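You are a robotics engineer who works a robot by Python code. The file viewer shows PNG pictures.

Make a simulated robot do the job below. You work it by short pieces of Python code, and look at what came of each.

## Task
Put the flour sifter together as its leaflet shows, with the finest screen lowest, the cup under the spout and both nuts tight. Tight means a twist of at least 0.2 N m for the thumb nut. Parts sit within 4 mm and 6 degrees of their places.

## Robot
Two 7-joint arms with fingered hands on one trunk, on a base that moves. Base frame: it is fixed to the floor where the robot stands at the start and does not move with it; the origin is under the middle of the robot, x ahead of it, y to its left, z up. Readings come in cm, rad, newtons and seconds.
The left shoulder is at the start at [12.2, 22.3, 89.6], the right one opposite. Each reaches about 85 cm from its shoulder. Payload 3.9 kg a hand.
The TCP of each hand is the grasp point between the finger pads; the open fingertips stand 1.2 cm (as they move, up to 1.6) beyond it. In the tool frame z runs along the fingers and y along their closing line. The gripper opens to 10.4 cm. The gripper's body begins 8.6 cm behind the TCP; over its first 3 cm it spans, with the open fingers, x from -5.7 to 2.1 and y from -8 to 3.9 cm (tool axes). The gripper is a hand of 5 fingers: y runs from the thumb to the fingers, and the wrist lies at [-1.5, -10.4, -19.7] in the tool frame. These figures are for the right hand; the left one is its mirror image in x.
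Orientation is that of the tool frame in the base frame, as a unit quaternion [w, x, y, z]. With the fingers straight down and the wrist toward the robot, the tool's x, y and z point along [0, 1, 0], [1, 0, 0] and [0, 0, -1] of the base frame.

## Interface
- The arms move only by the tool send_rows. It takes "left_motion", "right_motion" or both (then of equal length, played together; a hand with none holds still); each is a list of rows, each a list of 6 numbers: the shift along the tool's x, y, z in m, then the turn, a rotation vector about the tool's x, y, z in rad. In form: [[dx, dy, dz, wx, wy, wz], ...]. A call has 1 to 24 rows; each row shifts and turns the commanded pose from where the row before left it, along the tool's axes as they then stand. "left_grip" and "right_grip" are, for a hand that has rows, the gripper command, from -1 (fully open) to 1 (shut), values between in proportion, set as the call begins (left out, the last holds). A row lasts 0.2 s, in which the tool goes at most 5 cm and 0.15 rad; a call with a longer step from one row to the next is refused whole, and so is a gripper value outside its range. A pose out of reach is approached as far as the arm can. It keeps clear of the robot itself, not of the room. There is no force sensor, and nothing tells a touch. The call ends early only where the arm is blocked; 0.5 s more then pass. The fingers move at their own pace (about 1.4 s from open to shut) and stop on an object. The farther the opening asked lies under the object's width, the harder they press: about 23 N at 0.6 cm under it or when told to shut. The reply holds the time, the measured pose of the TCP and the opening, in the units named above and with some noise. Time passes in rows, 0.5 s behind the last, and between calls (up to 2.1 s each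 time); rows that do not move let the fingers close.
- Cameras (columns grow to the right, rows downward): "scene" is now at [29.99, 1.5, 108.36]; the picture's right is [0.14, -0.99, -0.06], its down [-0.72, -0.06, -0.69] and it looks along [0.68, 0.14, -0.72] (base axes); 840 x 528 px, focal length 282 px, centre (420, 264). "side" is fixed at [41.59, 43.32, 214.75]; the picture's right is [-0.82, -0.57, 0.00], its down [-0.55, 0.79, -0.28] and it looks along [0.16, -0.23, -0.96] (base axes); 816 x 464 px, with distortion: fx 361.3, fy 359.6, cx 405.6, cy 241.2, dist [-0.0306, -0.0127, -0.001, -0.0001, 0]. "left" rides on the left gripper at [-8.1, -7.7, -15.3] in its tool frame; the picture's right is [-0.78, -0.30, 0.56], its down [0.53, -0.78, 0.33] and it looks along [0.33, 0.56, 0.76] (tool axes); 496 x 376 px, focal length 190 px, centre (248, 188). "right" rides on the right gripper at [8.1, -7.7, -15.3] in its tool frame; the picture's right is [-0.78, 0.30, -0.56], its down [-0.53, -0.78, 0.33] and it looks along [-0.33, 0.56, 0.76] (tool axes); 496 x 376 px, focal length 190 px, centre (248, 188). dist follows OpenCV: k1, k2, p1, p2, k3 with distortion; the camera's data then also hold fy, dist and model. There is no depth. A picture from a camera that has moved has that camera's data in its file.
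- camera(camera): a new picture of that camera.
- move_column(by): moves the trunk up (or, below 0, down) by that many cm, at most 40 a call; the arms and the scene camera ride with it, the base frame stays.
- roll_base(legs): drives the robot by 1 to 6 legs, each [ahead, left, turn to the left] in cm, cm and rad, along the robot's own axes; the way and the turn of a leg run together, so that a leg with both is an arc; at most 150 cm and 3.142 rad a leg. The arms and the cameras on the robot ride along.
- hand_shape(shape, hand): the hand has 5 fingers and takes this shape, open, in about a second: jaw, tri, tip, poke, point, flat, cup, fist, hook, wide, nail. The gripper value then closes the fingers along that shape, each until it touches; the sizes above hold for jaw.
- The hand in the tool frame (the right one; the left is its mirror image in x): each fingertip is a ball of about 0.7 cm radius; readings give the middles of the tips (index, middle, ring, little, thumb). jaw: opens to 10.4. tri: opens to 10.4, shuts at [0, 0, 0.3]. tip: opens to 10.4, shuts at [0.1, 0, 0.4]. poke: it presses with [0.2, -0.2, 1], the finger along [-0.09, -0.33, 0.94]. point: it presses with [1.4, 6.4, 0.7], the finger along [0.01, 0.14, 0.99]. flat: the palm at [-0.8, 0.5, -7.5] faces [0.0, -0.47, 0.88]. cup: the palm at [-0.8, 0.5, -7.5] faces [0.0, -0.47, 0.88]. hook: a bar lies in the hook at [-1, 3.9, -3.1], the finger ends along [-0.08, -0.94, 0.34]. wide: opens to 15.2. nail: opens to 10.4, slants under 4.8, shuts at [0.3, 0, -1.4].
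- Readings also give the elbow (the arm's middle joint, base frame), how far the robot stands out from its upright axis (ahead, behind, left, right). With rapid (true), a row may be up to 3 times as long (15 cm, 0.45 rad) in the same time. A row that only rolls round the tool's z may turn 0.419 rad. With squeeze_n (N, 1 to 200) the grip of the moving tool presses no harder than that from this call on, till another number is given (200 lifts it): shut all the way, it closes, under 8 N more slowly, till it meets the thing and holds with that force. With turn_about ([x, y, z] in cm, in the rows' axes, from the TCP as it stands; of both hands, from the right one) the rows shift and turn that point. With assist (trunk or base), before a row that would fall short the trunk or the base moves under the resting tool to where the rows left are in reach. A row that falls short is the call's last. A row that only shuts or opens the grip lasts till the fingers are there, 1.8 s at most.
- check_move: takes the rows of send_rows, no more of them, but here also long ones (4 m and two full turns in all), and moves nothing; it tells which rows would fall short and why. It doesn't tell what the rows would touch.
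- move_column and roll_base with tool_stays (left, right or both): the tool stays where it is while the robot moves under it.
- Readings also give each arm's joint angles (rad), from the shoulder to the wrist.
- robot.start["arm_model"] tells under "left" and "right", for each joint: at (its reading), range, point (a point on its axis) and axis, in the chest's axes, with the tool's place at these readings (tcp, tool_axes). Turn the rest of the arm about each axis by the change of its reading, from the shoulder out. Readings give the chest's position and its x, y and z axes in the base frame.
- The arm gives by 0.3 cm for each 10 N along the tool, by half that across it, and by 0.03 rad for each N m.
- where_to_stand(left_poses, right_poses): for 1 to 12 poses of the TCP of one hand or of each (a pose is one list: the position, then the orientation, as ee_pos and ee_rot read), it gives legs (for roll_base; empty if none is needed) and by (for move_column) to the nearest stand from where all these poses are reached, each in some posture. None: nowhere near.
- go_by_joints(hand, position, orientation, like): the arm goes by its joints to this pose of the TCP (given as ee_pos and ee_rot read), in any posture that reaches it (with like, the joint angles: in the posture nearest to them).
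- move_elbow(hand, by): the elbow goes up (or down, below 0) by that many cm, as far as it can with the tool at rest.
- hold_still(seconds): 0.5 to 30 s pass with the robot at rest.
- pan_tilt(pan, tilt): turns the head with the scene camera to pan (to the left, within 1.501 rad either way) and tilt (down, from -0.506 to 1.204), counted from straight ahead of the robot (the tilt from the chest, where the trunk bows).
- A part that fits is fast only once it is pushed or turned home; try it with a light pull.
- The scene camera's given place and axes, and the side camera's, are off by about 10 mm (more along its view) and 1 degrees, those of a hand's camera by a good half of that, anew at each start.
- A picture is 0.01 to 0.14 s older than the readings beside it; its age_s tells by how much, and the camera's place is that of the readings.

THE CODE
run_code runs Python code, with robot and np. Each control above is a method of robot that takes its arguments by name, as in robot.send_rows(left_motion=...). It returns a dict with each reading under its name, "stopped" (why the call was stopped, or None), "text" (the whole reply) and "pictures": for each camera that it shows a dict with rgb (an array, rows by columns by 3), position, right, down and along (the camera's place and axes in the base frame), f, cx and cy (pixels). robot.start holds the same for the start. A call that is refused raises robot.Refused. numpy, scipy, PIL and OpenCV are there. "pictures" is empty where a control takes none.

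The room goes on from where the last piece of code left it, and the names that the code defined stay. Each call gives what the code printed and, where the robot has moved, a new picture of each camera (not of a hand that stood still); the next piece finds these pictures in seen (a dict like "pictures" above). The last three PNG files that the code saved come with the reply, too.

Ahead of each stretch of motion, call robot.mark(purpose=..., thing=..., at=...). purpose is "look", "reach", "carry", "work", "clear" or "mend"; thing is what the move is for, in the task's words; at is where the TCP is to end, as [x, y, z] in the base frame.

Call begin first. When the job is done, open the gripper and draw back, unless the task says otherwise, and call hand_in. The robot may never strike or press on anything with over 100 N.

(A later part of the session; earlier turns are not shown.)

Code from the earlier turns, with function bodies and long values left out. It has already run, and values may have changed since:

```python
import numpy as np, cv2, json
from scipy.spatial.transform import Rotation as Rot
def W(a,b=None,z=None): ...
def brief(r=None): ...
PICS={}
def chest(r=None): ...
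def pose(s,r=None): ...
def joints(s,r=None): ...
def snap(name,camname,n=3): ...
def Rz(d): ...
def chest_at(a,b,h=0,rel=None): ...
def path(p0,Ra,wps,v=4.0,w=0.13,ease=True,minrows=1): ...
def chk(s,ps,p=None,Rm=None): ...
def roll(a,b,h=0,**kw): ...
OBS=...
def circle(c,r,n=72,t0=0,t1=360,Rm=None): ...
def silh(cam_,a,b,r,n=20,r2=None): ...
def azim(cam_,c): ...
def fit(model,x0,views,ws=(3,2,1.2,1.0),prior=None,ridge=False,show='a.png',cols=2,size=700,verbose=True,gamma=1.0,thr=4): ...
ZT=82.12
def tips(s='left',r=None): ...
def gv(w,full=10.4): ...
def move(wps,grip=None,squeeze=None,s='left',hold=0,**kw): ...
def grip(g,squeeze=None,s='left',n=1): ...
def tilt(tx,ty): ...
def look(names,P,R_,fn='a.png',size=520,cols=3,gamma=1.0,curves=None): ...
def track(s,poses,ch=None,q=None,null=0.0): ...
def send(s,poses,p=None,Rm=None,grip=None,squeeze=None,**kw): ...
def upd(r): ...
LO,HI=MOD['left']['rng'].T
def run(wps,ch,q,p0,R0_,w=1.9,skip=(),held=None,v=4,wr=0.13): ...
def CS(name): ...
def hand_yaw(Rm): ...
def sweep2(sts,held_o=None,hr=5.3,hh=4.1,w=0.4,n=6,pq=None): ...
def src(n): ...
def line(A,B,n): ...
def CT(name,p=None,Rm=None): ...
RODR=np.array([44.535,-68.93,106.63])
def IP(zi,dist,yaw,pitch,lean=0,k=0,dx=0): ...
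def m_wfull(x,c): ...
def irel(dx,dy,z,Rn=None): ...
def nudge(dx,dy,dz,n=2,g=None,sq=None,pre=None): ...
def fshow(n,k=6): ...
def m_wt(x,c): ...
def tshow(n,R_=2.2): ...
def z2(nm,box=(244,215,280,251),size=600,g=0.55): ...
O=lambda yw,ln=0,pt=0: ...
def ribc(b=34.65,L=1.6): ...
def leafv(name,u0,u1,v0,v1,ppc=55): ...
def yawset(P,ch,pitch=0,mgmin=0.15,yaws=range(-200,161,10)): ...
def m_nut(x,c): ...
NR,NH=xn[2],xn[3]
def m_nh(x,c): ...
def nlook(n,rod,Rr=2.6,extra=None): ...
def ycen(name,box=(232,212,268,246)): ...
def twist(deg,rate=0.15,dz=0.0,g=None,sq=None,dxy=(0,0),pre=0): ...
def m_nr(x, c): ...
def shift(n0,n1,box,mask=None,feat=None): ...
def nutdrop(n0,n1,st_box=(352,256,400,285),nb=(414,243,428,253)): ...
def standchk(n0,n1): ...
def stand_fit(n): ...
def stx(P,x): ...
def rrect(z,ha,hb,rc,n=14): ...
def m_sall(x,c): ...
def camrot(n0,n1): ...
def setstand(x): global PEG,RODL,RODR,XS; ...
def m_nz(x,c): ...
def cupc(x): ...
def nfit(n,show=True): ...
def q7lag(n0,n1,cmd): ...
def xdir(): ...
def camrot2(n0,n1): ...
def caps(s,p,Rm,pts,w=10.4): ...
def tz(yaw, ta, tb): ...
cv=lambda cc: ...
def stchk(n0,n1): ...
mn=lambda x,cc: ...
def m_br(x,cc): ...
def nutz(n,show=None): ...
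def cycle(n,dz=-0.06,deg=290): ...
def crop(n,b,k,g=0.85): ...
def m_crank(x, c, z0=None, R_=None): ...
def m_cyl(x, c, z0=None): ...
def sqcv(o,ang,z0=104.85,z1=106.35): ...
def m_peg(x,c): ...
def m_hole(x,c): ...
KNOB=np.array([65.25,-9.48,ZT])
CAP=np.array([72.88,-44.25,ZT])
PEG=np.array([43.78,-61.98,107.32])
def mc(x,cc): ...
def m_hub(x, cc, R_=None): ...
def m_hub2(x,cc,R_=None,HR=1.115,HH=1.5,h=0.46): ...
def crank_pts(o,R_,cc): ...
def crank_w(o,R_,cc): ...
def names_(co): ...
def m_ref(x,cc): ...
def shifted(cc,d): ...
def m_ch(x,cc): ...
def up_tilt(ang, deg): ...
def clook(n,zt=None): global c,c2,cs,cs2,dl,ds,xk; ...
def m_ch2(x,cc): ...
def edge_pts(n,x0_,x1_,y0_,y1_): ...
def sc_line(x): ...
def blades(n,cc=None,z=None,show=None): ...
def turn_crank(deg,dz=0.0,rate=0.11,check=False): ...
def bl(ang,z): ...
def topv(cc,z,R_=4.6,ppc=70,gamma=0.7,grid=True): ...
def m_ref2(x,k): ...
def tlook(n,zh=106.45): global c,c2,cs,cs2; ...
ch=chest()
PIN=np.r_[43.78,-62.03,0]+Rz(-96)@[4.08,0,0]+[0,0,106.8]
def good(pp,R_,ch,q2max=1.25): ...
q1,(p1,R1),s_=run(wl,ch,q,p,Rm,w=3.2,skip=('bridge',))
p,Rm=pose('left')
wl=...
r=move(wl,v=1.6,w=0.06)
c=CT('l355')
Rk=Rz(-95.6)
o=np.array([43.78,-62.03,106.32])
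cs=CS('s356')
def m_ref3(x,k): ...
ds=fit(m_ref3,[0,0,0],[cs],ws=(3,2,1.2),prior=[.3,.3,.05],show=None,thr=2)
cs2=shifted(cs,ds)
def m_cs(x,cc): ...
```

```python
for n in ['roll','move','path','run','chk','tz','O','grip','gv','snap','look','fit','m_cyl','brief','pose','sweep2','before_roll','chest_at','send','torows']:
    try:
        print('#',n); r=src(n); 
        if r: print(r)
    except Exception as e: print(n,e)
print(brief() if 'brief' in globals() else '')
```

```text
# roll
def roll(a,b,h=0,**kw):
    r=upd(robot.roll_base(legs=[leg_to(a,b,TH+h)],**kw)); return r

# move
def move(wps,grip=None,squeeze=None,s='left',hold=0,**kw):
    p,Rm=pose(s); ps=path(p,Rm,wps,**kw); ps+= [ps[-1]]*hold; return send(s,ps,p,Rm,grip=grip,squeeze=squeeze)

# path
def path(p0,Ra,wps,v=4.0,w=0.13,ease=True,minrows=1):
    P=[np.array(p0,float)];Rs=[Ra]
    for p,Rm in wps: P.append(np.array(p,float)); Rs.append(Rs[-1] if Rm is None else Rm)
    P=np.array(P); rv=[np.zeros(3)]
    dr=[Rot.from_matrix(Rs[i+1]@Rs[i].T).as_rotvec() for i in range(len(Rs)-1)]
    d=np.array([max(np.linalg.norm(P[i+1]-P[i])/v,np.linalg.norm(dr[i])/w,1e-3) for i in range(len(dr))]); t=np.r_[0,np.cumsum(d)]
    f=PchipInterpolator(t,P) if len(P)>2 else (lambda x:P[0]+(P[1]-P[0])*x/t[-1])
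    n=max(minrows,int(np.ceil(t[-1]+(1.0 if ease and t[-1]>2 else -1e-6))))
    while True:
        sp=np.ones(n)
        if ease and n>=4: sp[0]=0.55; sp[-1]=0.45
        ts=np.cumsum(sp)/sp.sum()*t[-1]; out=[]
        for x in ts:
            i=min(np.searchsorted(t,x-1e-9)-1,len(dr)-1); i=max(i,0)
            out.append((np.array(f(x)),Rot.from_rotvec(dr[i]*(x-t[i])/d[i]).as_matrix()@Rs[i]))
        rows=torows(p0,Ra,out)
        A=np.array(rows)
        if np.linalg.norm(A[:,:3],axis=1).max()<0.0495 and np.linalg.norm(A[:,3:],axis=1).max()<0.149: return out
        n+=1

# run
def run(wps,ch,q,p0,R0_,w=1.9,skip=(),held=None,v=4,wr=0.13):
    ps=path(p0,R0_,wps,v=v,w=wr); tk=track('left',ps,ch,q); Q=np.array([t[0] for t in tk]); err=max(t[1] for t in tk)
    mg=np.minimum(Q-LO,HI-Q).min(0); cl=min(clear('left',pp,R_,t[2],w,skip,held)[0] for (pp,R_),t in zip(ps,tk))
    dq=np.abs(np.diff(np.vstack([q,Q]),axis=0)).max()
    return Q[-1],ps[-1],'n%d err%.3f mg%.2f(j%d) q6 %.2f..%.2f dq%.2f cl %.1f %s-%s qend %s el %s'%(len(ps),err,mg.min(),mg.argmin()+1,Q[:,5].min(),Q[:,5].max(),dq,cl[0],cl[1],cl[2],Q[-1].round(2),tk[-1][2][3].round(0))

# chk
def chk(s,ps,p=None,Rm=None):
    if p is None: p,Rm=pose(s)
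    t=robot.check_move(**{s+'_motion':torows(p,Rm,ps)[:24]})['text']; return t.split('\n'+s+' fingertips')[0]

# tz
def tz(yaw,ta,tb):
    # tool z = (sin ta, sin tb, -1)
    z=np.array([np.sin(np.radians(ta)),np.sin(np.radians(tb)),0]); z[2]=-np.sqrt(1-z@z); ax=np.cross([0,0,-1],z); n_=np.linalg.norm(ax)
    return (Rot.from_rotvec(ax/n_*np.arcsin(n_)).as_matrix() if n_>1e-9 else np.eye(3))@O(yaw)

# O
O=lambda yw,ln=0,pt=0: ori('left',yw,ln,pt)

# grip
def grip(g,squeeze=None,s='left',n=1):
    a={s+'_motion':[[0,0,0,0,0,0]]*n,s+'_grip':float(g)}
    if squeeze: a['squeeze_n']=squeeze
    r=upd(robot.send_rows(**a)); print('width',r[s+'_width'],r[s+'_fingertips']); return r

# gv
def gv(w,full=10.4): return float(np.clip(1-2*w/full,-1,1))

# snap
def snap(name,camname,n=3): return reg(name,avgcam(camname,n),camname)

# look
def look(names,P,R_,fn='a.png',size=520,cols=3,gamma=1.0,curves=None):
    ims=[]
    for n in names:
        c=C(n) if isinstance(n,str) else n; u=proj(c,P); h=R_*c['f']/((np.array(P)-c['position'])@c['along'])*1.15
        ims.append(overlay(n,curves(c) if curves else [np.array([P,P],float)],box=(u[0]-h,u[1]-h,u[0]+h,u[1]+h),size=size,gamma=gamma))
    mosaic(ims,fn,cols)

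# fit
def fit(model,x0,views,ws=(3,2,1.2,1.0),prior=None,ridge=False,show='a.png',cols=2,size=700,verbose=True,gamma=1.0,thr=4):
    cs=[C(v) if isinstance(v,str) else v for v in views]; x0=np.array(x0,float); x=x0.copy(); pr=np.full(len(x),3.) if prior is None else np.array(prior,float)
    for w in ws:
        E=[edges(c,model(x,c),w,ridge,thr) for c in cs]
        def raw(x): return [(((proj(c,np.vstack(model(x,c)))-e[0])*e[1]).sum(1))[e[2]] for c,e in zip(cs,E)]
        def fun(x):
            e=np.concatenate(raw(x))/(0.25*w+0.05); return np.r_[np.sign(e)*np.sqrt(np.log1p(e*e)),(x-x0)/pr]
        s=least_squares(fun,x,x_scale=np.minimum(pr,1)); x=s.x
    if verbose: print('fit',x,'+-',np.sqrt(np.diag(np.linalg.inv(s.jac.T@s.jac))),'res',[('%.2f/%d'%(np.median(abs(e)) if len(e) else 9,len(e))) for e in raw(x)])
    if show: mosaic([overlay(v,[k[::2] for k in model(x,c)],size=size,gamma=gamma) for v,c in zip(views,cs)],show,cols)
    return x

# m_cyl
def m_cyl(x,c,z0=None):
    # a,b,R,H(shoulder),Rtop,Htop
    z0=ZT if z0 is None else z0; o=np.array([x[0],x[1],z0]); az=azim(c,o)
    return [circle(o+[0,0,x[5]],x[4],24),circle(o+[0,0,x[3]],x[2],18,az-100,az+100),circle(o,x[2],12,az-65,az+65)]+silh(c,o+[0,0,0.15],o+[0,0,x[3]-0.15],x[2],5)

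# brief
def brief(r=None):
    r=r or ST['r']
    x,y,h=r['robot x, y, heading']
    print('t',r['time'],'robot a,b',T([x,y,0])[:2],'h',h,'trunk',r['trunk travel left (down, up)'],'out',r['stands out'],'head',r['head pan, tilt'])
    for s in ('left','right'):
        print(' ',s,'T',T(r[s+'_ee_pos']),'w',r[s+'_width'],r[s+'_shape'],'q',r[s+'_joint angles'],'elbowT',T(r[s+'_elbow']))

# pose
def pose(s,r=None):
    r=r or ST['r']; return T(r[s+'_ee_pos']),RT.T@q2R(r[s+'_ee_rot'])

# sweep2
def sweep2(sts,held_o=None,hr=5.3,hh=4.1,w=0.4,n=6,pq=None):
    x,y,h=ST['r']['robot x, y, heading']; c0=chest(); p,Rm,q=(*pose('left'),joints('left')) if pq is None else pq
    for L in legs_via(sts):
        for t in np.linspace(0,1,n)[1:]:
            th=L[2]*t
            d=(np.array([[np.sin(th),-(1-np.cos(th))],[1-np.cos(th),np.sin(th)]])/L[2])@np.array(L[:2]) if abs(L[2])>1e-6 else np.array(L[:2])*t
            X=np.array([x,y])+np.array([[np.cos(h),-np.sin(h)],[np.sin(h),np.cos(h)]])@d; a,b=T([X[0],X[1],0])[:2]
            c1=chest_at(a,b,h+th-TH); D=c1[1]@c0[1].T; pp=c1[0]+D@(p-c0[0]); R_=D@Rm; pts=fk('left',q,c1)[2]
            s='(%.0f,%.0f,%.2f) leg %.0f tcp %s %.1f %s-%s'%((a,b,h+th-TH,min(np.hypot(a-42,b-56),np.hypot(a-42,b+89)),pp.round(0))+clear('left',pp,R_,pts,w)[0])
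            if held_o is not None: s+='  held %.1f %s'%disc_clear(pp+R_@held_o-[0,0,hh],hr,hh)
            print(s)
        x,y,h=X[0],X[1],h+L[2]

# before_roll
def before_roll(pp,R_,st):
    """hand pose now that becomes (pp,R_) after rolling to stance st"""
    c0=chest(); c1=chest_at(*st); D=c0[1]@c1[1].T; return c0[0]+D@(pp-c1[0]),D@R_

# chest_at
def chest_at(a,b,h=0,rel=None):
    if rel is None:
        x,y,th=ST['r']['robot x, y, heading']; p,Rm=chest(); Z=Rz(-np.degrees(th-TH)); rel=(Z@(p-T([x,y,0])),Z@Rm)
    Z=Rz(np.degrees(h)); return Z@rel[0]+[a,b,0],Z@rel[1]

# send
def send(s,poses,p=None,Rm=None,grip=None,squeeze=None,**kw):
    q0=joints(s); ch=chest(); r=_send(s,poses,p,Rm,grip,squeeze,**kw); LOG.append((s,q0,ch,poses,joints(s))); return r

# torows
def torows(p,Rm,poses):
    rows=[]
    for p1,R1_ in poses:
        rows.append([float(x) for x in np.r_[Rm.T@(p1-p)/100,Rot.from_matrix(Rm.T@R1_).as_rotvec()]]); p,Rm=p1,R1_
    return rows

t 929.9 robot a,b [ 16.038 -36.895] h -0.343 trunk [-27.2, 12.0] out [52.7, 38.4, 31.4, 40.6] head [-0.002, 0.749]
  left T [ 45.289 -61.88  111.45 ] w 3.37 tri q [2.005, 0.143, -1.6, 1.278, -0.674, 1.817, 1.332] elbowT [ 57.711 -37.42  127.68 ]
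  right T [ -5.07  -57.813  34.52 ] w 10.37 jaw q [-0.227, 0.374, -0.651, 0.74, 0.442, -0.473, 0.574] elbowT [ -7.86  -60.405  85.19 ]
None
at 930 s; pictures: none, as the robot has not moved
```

```python
STG=(6,-45.5,-0.18)
sweep2([STG])
c0=chest(); c1=chest_at(*STG); D=c1[1]@c0[1].T; p,Rm=pose('left'); p1=c1[0]+D@(p-c0[0]); R1=D@Rm; q=joints('left')
print(p1, hand_yaw(R1) if True else '', R1[:,2])
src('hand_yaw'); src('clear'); print(list(OBS.keys()) if isinstance(OBS,dict) else type(OBS))
print(KNOB,CAP,PIN,PEG)
```

```text
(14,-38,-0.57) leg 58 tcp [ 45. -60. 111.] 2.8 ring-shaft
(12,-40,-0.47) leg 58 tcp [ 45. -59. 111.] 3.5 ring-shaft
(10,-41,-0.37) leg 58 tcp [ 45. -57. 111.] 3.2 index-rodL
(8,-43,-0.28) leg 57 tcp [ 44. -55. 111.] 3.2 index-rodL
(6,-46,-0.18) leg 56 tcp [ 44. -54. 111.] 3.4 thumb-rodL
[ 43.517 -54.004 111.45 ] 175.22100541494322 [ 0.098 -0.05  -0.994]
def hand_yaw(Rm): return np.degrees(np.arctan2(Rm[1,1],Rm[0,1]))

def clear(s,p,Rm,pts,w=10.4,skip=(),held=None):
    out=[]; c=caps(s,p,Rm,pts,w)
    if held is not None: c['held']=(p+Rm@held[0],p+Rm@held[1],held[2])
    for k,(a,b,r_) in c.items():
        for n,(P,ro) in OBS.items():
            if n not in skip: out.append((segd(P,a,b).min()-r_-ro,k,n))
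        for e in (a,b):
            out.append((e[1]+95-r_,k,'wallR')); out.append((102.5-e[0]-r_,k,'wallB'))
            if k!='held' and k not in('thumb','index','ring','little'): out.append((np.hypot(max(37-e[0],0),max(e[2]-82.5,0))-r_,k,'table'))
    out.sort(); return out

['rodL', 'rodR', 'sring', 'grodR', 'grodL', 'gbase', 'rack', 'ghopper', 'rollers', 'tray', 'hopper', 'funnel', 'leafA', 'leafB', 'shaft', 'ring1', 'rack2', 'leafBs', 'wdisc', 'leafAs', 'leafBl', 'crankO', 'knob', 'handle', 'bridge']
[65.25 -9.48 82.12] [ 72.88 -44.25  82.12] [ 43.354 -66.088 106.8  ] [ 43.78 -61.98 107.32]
at 930 s; pictures: none, as the robot has not moved
```

```python
RK=O(15); pg=KNOB+[0,0,1.9]-RK@np.array([0,0.06,0])
y=hand_yaw(R1)
w1=[((56,-47,109),tz(y-42,13,-9)),((66,-33,105),tz(y-92,20,-7)),((67,-17,101),tz(38,9,0)),(pg+[0.4,-0.7,10],RK),(pg+[0,0,4],RK)]
qe,pe,s=run(w1,c1,q,p1,R1,w=3.4,skip=('knob',)); print(s)
qe2,pe2,s=run([(pg,RK)],c1,qe,pe[0],pe[1],w=3.4,skip=('knob',)); print(s)
for yw in (10,15,20,30):
  RP=O(yw)
  w2=[(pg+[0,-0.5,10],RK),((63,-20,102),RK),((54,-45,108.5),RP),(PIN+[2,3,5],RP),(PIN+[0,0,3],RP)]
  qe3,pe3,s=run(w2,c1,qe2,pe2[0],pe2[1],w=2.2,skip=('knob',)); print(yw,s)
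```

```text
n25 err0.000 mg0.00(j6) q6 0.82..2.01 dq0.21 cl 3.0 ring-rodL qend [ 2.02  1.19 -2.34  1.67 -2.12  0.82 -1.92] el [ 30.   3. 119.]
n1 err0.000 mg0.21(j3) q6 0.74..0.74 dq0.10 cl 0.8 index-wdisc qend [ 1.92  1.15 -2.36  1.63 -2.2   0.74 -1.82] el [ 32.   2. 118.]
10 n20 err0.000 mg0.20(j2) q6 0.79..1.55 dq0.11 cl 2.5 ring-shaft qend [ 2.32 -0.2  -1.79  1.49 -1.45  1.55 -1.19] el [ 35. -37. 136.]
15 n20 err0.000 mg0.17(j2) q6 0.79..1.60 dq0.11 cl 2.4 ring-shaft qend [ 2.32 -0.23 -1.8   1.44 -1.42  1.6  -1.14] el [ 35. -38. 135.]
20 n20 err0.000 mg0.14(j2) q6 0.79..1.65 dq0.11 cl 2.2 ring-shaft qend [ 2.31 -0.26 -1.8   1.4  -1.4   1.65 -1.08] el [ 34. -38. 135.]
30 n20 err0.000 mg0.09(j2) q6 0.79..1.75 dq0.12 cl 2.0 ring-shaft qend [ 2.3  -0.31 -1.81  1.3  -1.35  1.74 -0.98] el [ 34. -40. 134.]
at 930 s; pictures: none, as the robot has not moved
```

```python
def prof(wps,ch,q,p0,R0_):
    ps=path(p0,R0_,wps); tk=track('left',ps,ch,q)
    return np.array([t[0] for t in tk])
Q=prof(w1,c1,q,p1,R1); print(Q[:,5].round(2)); print(Q[:,6].round(2)); print(LO,HI)
for (t1,t2) in [((13,-9),(20,-7)),((16,-11),(23,-7)),((17,-13),(24,-9)),((18,-8),(24,-3))]:
    w=[((56,-47,109),tz(y-42,*t1)),((66,-33,105),tz(y-92,*t2)),((67,-17,101),tz(38,9,0)),(pg+[0.4,-0.7,10],RK),(pg+[0,0,4],RK)]
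    print(t1,t2,run(w,c1,q,p1,R1,w=3.4,skip=('knob',))[2])
```

```text
[1.87 1.95 2.01 2.   2.01 2.   2.   1.98 1.95 1.91 1.85 1.79 1.72 1.67 1.62 1.56 1.5  1.43 1.35 1.26 1.15 1.04 0.94 0.86 0.82]
[ 1.24  1.07  0.9   0.69  0.52  0.37  0.22  0.08 -0.06 -0.18 -0.28 -0.38 -0.45 -0.57 -0.71 -0.85 -1.   -1.15 -1.31 -1.48 -1.67 -1.86 -2.03 -1.96
 -1.92]
[-1.152 -0.401 -2.566  0.035 -2.862 -2.007 -3.002] [2.967 2.566 2.566 2.513 2.862 2.007 3.002]
(13, -9) (20, -7) n25 err0.000 mg0.00(j6) q6 0.82..2.01 dq0.21 cl 3.0 ring-rodL qend [ 2.02  1.19 -2.34  1.67 -2.12  0.82 -1.92] el [ 30.   3. 119.]
(16, -11) (23, -7) n26 err0.000 mg0.00(j6) q6 0.85..2.01 dq0.19 cl 2.9 ring-rodL qend [ 1.96  1.21 -2.26  1.67 -2.13  0.85 -1.94] el [ 30.   3. 119.]
(17, -13) (24, -9) n26 err0.000 mg0.02(j6) q6 0.85..1.99 dq0.19 cl 2.9 ring-rodL qend [ 1.95  1.21 -2.23  1.67 -2.13  0.85 -1.95] el [ 30.   3. 118.]
(18, -8) (24, -3) n26 err0.000 mg0.00(j6) q6 0.83..2.01 dq0.19 cl 2.9 ring-rodL qend [ 2.01  1.19 -2.32  1.67 -2.12  0.83 -1.92] el [ 30.   3. 119.]
at 930 s; pictures: none, as the robot has not moved
```

```python
print(y, np.degrees(np.arcsin(R1[:2,2])))
for (t1,t2) in [((18,-20),(24,-12)),((20,-16),(24,-9)),((22,-18),(25,-9)),((14,-22),(22,-12))]:
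    w=[((56,-47,109),tz(y-42,*t1)),((66,-33,105),tz(y-92,*t2)),((67,-17,101),tz(38,9,0)),(pg+[0.4,-0.7,10],RK),(pg+[0,0,4],RK)]
    print(t1,t2,run(w,c1,q,p1,R1,w=3.4,skip=('knob',))[2]); print(prof(w,c1,q,p1,R1)[:12,5].round(2))
```

```text
175.22100541494322 [ 5.626 -2.861]
(18, -20) (24, -12) n26 err0.000 mg0.09(j6) q6 0.86..1.92 dq0.19 cl 2.9 ring-rodL qend [ 1.93  1.22 -2.21  1.67 -2.14  0.86 -1.95] el [ 30.   3. 118.]
[1.85 1.89 1.91 1.92 1.91 1.89 1.88 1.89 1.89 1.87 1.84 1.8 ]
(20, -16) (24, -9) n26 err0.000 mg0.07(j6) q6 0.85..1.94 dq0.19 cl 2.9 ring-rodL qend [ 1.95  1.21 -2.24  1.67 -2.13  0.85 -1.95] el [ 30.   3. 118.]
[1.86 1.9  1.93 1.94 1.93 1.91 1.9  1.92 1.91 1.9  1.87 1.82]
(22, -18) (25, -9) n26 err0.000 mg0.10(j6) q6 0.85..1.91 dq0.19 cl 2.8 ring-rodL qend [ 1.96  1.21 -2.25  1.67 -2.13  0.85 -1.94] el [ 30.   3. 119.]
[1.85 1.89 1.91 1.91 1.9  1.87 1.85 1.87 1.88 1.87 1.85 1.81]
(14, -22) (22, -12) n26 err0.000 mg0.08(j6) q6 0.87..1.93 dq0.19 cl 2.9 ring-rodL qend [ 1.91  1.22 -2.18  1.67 -2.14  0.87 -1.96] el [ 30.   3. 118.]
[1.85 1.89 1.92 1.93 1.92 1.91 1.9  1.92 1.92 1.9  1.87 1.83]
at 930 s; pictures: none, as the robot has not moved
```

```python
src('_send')
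robot.mark(purpose='reach',thing='red knob',at=W(*pg).tolist())
r=roll(*STG); print(r['stopped']); brief()
```

```text
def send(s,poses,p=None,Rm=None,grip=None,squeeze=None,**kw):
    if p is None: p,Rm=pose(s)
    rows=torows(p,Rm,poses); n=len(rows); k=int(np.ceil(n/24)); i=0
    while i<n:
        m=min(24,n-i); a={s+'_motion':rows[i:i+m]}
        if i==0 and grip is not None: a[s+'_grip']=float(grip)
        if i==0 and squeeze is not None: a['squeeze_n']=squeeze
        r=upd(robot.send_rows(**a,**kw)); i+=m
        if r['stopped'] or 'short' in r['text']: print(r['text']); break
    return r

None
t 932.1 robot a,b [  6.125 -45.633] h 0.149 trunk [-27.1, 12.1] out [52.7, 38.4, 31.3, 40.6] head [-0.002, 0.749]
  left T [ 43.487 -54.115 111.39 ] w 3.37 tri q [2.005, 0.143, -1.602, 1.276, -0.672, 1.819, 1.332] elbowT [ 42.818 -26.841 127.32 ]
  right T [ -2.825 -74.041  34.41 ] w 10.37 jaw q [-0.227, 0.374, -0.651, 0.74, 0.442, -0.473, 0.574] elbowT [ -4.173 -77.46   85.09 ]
at 932 s; pictures: scene, right, left, side
```

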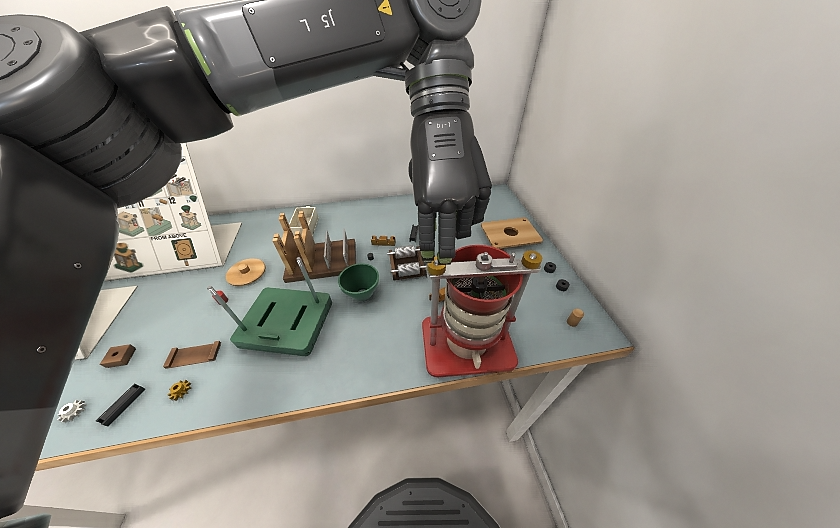

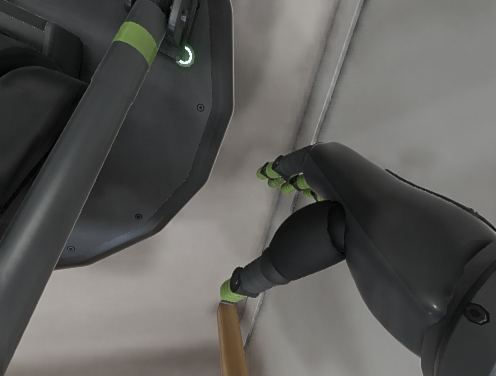

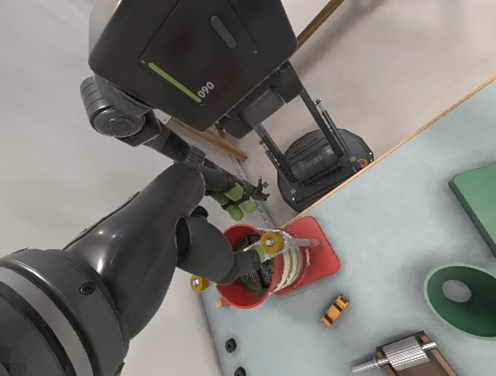

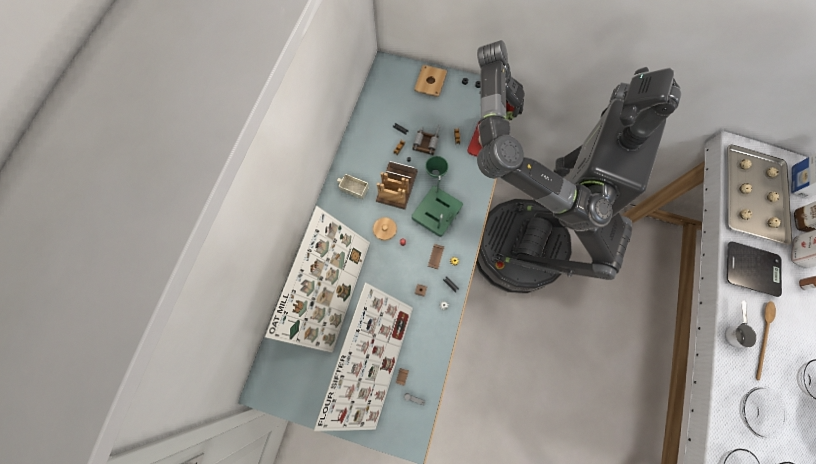

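```python
p,Rm=pose('left'); y=hand_yaw(Rm); q=joints('left'); ch=chest()
w1=[((56,-47,109),tz(y-42,18,-20)),((66,-33,105),tz(y-92,24,-12)),((67,-17,101),tz(38,9,0)),(pg+[0.4,-0.7,10],RK),(pg+[0,0,4],RK)]
qe,pe,s=run(w1,ch,q,p,Rm,w=3.4,skip=('knob',),v=4.4,wr=0.14); print(s)
ps=path(p,Rm,w1,v=4.4,w=0.14); print(len(ps)); print(chk('left',ps))
```

```text
n25 err0.000 mg0.09(j6) q6 0.86..1.92 dq0.20 cl 2.8 ring-rodL qend [ 1.92  1.21 -2.21  1.67 -2.13  0.86 -1.95] el [ 30.   3. 118.]
25
every row is in reach
at 932 s; pictures: scene, side
```

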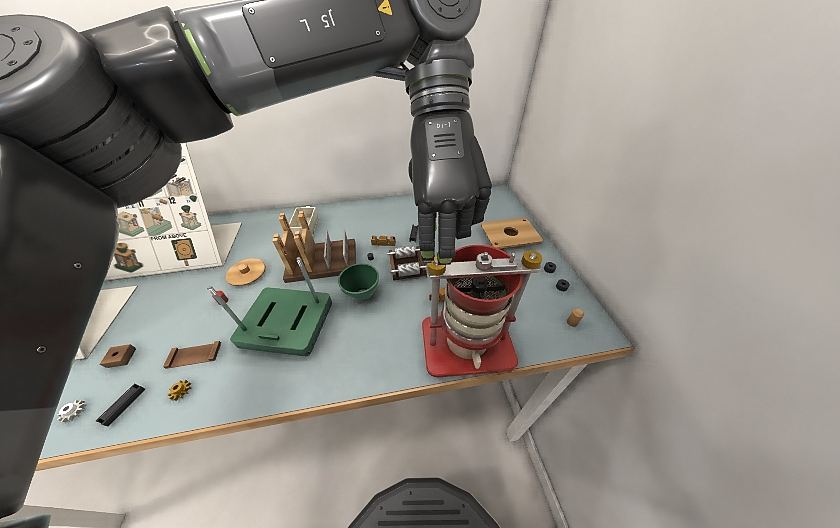

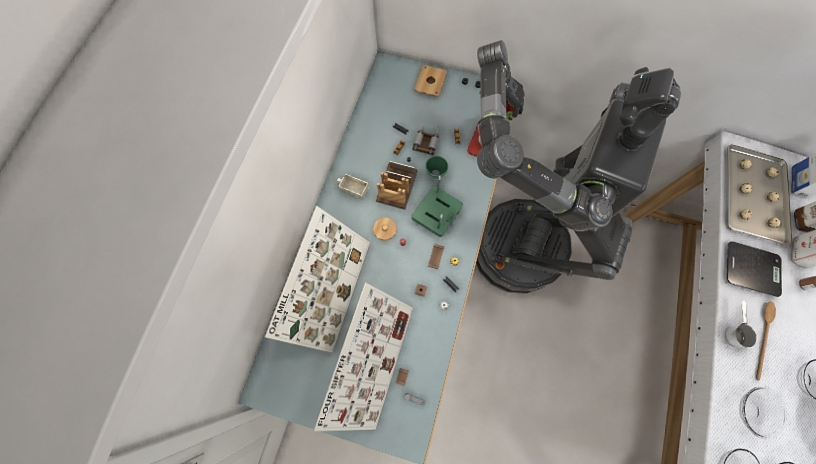

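```python
ps=path(p,Rm,w1,v=4.75,w=0.146); print(len(ps))
r=send('left',ps,p,Rm); print(r['stopped']); brief()
snap('l357','left'); snap('s357','scene')
look(['l357','s357'],KNOB+[0,0,1.5],6,curves=lambda c:m_cyl([KNOB[0],KNOB[1],1.09,2.56,0.7,2.96],c),cols=2,size=700)
```

```text
24
None
t 938.1 robot a,b [  6.112 -45.64 ] h 0.149 trunk [-27.1, 12.1] out [57.6, 38.6, 59.6, 40.7] head [-0.002, 0.749]
  left T [65.324 -9.454 87.94 ] w 3.37 tri q [1.89, 1.229, -2.14, 1.676, -2.131, 0.888, -1.979] elbowT [ 29.84    3.378 117.3  ]
  right T [ -2.847 -73.917  34.61 ] w 10.37 jaw q [-0.237, 0.382, -0.646, 0.766, 0.431, -0.483, 0.586] elbowT [ -4.439 -77.53   85.25 ]
at 938 s; pictures: scene, left, side, a.png
```

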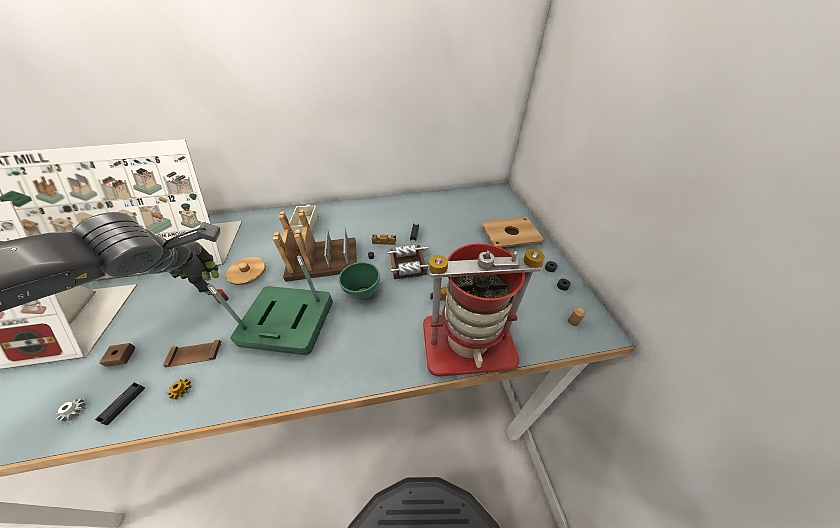

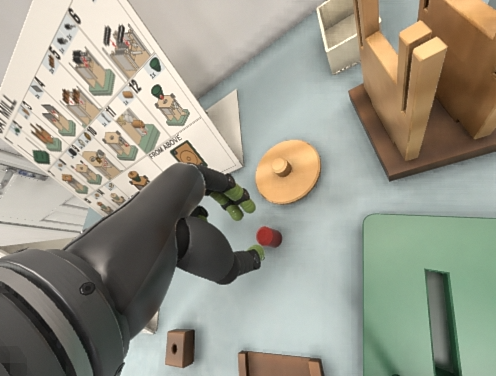

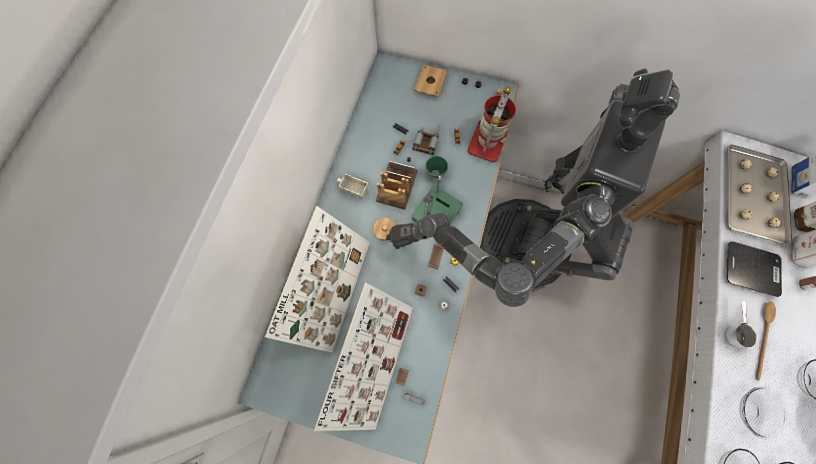

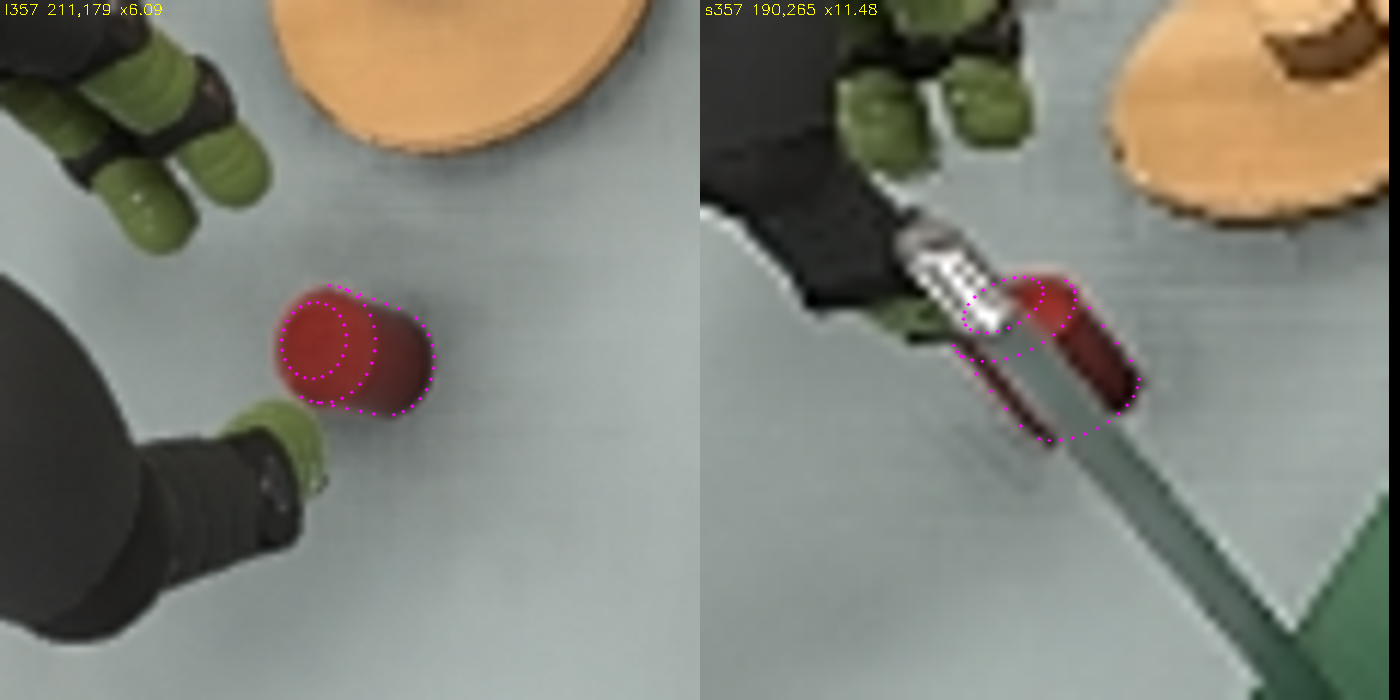

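```python
xk=fit(lambda x,c:m_cyl([x[0],x[1],1.09,2.56,0.7,2.96],c)[1:],[KNOB[0],KNOB[1]],['l357'],prior=[1,1],cols=1)
print(pose('left')); print(tips('left') if True else '')
p,Rm=pose('left'); print([ (Rm.T@(t-p)).round(2) for t in tips('left')])
```

```text
fit [65.187 -9.463] +- [0.009 0.011] res ['0.12/39']
(array([65.324, -9.454, 87.94 ]), array([[-0.26 ,  0.966, -0.004],
       [ 0.966,  0.26 , -0.004],
       [-0.003, -0.005, -1.   ]]))
[[ 67.808  -9.729  87.52 ]
 [ 67.296  -8.055  87.486]
 [ 63.987  -7.218  93.447]
 [ 63.571  -6.159  94.014]
 [ 63.01  -10.097  87.673]]
[array([-0.91,  2.33,  0.41]), array([0.84, 2.27, 0.44]), array([ 2.49, -0.74, -5.51]), array([ 3.62, -0.87, -6.08]), array([-0.02, -2.4 ,  0.28])]
at 938 s; pictures: a.png
```

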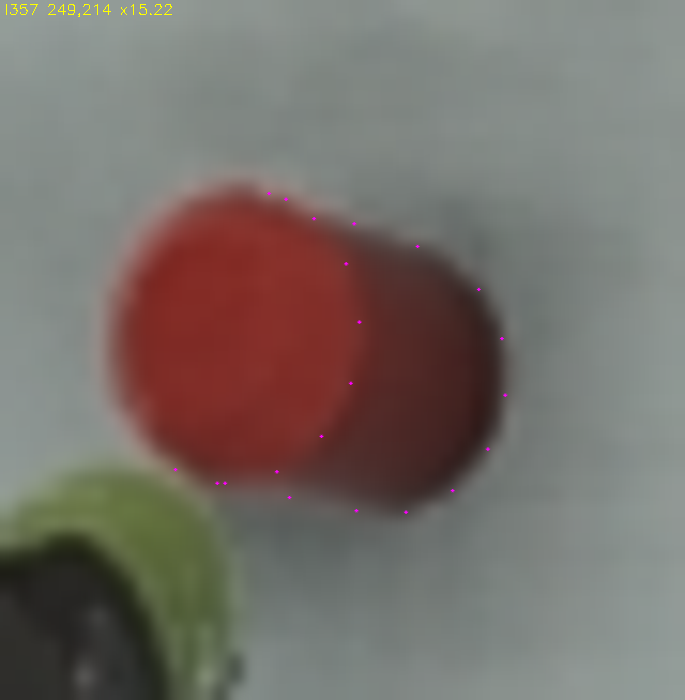

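```python
KNOB=np.array([65.2,-9.47,ZT]); pg=KNOB+[0,0,1.9]-RK@np.array([-0.03,0.06,0])
r=move([(pg,RK)],v=1.5,hold=1); print(r['stopped']); print(pose('left')[0]-pg)
snap('l358','left'); 
look(['l358'],KNOB+[0,0,1.5],4,curves=lambda c:m_cyl([KNOB[0],KNOB[1],1.09,2.56,0.7,2.96],c),cols=1,size=700)
```

```text
None
[ 0.209 -0.13  -0.02 ]
at 939 s; pictures: scene, left, side, a.png
```

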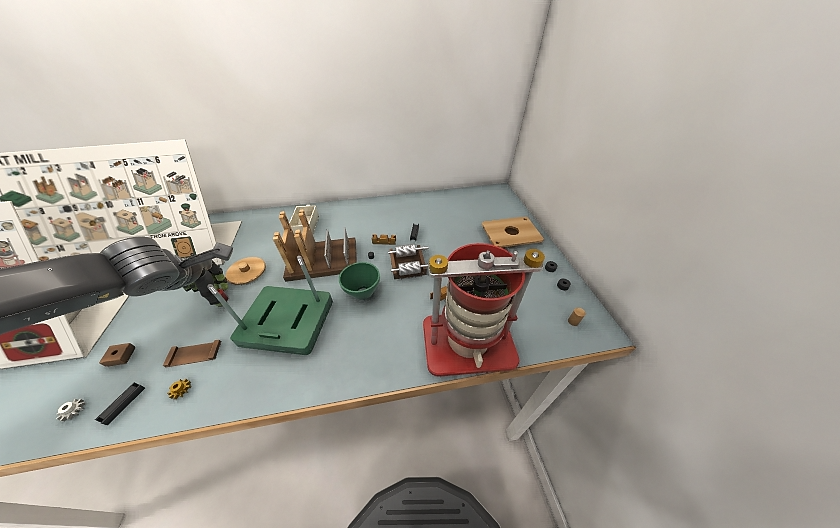

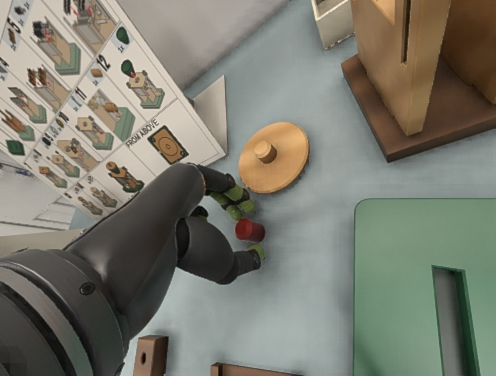

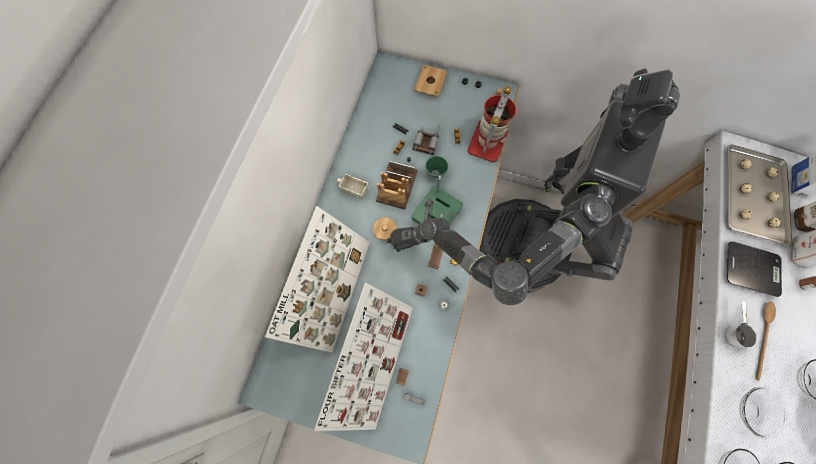

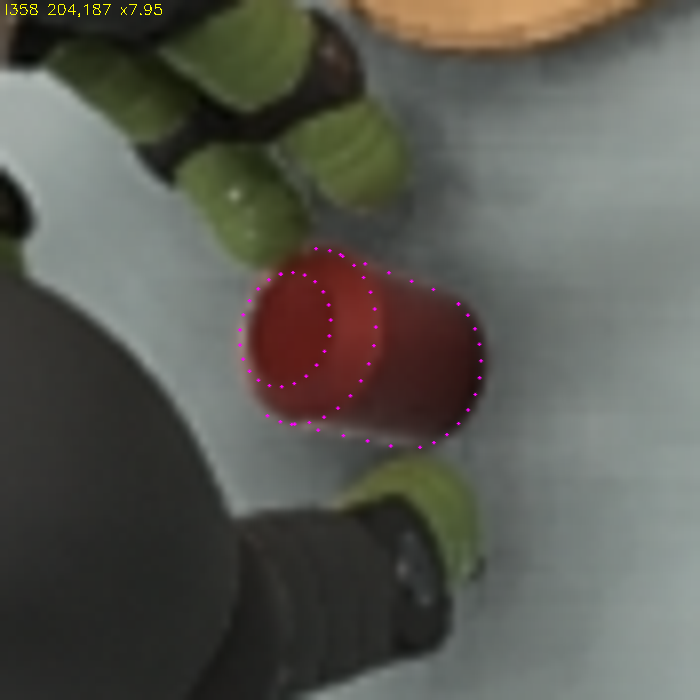

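```python
xk=fit(lambda x,c:m_cyl([x[0],x[1],1.09,2.56,0.7,2.96],c)[1:],[KNOB[0],KNOB[1]],['l358'],prior=[1,1],cols=1,show=None)
p,Rm=pose('left'); print(p, Rm.T@(np.r_[xk,ZT+1.55]-p)); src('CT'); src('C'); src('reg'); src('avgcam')
```

```text
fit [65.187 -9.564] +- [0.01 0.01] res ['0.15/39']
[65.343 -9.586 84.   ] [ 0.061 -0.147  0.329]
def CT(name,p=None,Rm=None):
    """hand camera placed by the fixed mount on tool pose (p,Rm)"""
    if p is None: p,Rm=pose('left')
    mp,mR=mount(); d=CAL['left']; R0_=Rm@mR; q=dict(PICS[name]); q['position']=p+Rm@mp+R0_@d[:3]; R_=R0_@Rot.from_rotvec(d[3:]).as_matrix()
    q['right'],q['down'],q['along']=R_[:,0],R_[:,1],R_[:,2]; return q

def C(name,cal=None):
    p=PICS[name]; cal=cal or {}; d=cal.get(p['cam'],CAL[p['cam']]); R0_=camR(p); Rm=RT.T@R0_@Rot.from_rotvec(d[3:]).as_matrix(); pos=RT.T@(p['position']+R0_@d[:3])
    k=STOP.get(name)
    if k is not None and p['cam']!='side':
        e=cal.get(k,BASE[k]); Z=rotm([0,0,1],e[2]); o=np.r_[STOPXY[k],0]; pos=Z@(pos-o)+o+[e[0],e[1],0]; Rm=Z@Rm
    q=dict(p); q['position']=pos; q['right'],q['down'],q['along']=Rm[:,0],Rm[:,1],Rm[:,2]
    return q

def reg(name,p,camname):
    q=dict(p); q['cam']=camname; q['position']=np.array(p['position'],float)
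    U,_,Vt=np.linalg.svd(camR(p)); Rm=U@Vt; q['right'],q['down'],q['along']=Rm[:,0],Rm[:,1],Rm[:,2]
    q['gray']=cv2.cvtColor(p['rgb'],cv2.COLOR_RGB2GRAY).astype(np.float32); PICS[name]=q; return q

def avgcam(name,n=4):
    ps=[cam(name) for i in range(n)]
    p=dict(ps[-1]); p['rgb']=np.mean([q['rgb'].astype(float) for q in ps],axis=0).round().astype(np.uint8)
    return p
at 939 s; pictures: none, as the robot has not moved
```

```python
r=upd(robot.send_rows(left_motion=[[0.0005,-0.0019,0,0,0,0]]))
r=grip(1,12); print(pose('left')[0])
snap('l359','left'); 
look(['l359'],KNOB+[0,0,1.5],4,curves=lambda c:m_cyl([xk[0],xk[1],1.09,2.56,0.7,2.96],c),cols=1,size=700)
```

```text
width 1.34 [[-0.93, 1.33, 0.36], [0.84, 1.43, 0.34], [2.47, -0.69, -6.02], [3.63, -0.71, -6.55], [0.01, -1.51, 0.31]]
[64.907 -9.631 83.87 ]
at 941 s; pictures: scene, left, side, a.png
```

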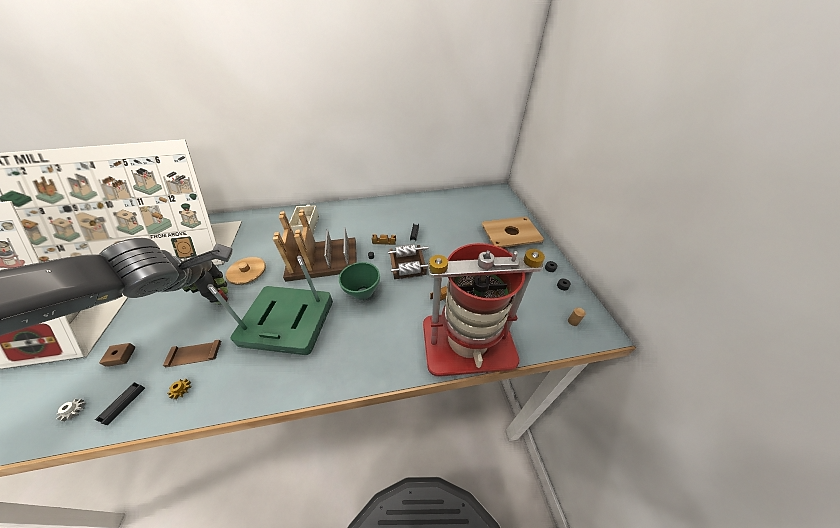

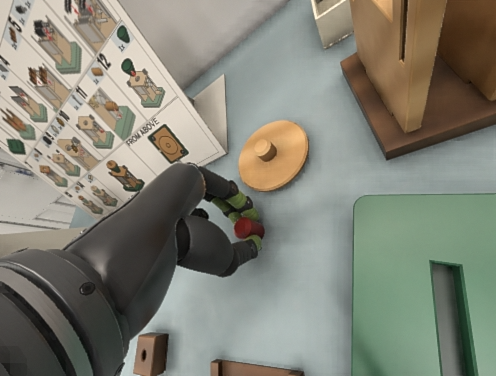

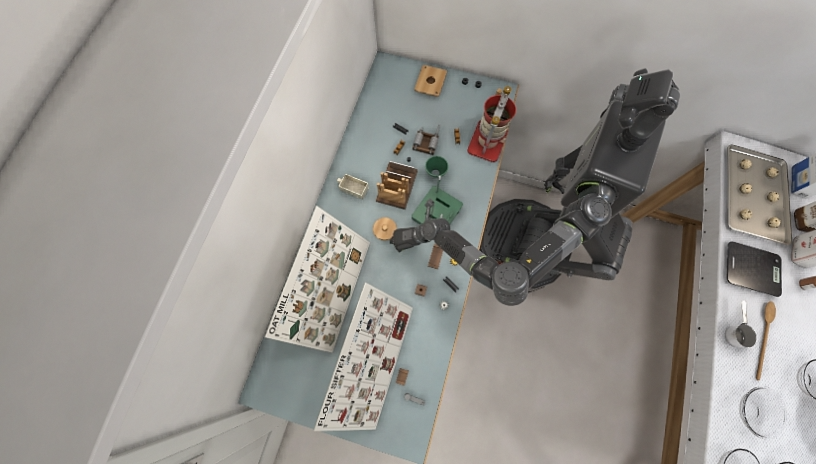

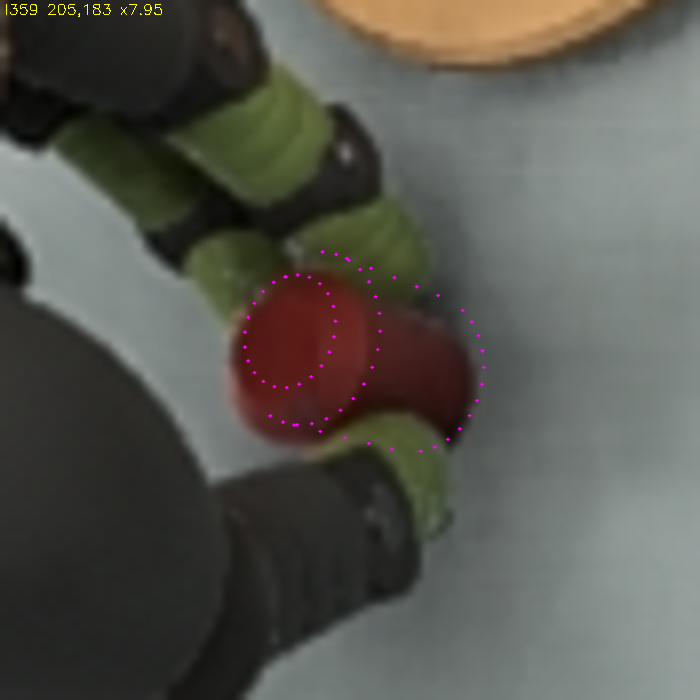

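```python
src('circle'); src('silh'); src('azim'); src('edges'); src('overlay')
def m_cylT(o,Rk,dims,c,parts=(0,1,2,3)):
    """tilted cylinder: o = centre of underside, Rk = rotation (z up along the axis), dims=(R,Hs,Rt,Ht)"""
    R_,Hs,Rt,Ht=dims; cc=dict(c); cc['position']=Rk.T@(c['position']-o); z=np.zeros(3); az=azim(cc,z)
    cur=[circle(z+[0,0,Ht],Rt,24),circle(z+[0,0,Hs],R_,18,az-100,az+100),circle(z,R_,12,az-65,az+65)]+silh(cc,z+[0,0,0.15],z+[0,0,Hs-0.15],R_,5)+[circle(z+[0,0,Hs],R_,14,az+105,az+255)]
    return [np.array(k)@Rk.T+o for k in cur]
def Rt2(ta,tb): return Rot.from_rotvec(np.radians([-tb,ta,0])).as_matrix()
xx=fit(lambda x,c:m_cylT(np.array([x[0],x[1],ZT]),np.eye(3),(x[2],x[3],0.7,x[4]),c),[KNOB[0],KNOB[1],1.09,2.56,2.96],['l358'],prior=[1,1,.2,.3,.3],cols=1)
```

```text
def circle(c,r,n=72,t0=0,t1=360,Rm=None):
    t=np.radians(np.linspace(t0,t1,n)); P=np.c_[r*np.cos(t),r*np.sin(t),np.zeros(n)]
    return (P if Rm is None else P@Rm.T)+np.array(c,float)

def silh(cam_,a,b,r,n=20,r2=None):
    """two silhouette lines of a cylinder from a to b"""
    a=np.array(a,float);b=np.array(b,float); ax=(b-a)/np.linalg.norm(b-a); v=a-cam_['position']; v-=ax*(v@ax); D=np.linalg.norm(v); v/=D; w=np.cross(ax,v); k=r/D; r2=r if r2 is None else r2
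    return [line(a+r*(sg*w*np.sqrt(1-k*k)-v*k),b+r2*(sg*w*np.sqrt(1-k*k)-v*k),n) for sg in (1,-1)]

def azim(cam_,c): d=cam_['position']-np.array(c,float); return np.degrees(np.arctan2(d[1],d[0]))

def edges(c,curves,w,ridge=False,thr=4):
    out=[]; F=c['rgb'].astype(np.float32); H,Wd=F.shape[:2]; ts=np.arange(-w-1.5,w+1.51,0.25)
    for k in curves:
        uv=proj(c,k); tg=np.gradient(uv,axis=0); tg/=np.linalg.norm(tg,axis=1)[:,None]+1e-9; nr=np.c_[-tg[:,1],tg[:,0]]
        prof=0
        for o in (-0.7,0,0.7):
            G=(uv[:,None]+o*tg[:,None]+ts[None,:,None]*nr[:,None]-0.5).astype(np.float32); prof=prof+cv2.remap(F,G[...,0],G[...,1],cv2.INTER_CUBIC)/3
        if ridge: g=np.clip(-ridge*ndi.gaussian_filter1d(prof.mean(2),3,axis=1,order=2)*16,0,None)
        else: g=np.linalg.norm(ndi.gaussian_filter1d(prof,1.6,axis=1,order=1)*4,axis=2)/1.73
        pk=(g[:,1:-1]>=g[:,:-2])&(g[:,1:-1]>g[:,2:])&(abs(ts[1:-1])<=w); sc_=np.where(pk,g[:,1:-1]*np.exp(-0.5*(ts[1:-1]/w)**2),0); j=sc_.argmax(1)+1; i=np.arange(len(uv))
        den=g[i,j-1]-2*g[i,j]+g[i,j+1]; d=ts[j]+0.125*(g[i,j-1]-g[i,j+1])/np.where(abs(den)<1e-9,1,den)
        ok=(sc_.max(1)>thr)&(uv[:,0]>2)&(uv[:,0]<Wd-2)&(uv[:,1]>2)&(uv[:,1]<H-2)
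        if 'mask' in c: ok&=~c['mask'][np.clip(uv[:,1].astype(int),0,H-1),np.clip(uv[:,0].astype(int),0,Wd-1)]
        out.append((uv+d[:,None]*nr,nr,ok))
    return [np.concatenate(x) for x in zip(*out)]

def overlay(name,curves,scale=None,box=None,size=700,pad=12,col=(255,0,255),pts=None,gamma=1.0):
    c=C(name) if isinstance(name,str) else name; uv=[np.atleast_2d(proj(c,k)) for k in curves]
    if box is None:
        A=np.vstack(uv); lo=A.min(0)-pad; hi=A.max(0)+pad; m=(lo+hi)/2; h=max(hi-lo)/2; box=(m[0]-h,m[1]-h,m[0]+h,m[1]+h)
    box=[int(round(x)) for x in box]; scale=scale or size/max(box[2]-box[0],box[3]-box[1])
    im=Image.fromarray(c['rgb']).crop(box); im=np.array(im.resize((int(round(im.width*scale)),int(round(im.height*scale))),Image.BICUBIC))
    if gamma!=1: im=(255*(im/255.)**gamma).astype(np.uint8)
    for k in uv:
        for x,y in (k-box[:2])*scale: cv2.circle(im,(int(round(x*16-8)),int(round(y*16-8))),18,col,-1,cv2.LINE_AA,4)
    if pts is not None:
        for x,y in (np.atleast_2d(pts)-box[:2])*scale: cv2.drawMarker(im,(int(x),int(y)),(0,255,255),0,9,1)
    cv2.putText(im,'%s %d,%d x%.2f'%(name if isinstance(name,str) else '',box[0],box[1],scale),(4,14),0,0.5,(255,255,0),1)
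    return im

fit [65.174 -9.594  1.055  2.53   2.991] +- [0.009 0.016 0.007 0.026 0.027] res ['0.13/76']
at 941 s; pictures: a.png
```

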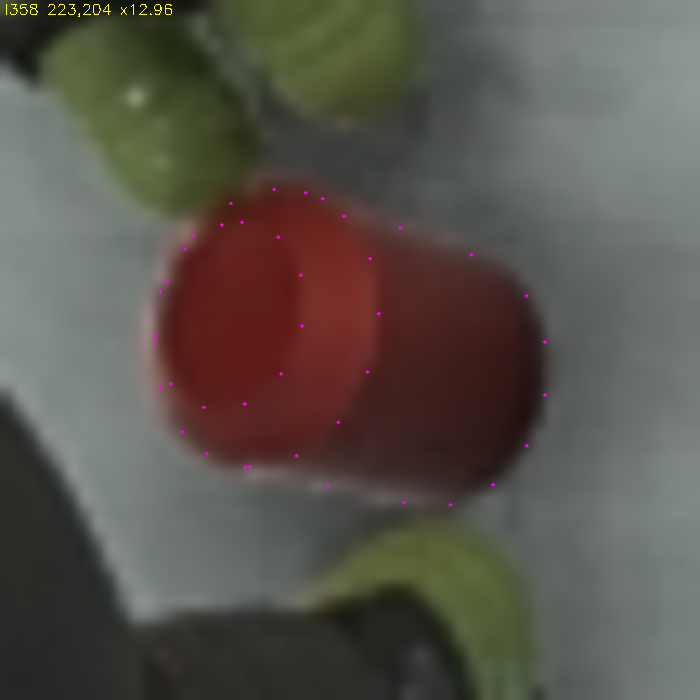

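```python
DK=(1.055,2.53,0.7,2.99)
def knob_in_hand(name,x0,dims,pr=(0.5,0.5,0.3,8,8),show='a.png',**kw):
    """fit in a frame where the tool is at origin with z up (tool flipped): returns (x,y,z underside in tool, tilt)"""
    F=np.diag([1.,-1,-1])  # tool -> 'up' frame
    c=CT(name,np.zeros(3),F)
    PICS['_h']=c
    def mod(x,c): return m_cylT(np.array(x[:3]),Rt2(x[3],x[4]),dims,c)
    x=fit(mod,x0,[c],prior=pr,show=show,cols=1,**kw)
    return x,F@np.array(x[:3]),F@Rt2(x[3],x[4])
xh,oh,Rh=knob_in_hand('l359',[0,0.05,-1.8,0,0],DK,pr=(0.5,0.5,0.1,8,8)); print(oh,Rh[:,2])
```

```text
fit [-0.007  0.002 -1.708  0.667 -2.123] +- [0.032 0.033 0.059 0.405 0.455] res ['0.16/69']
[-0.007 -0.002  1.708] [ 0.012  0.037 -0.999]
at 941 s; pictures: a.png
```

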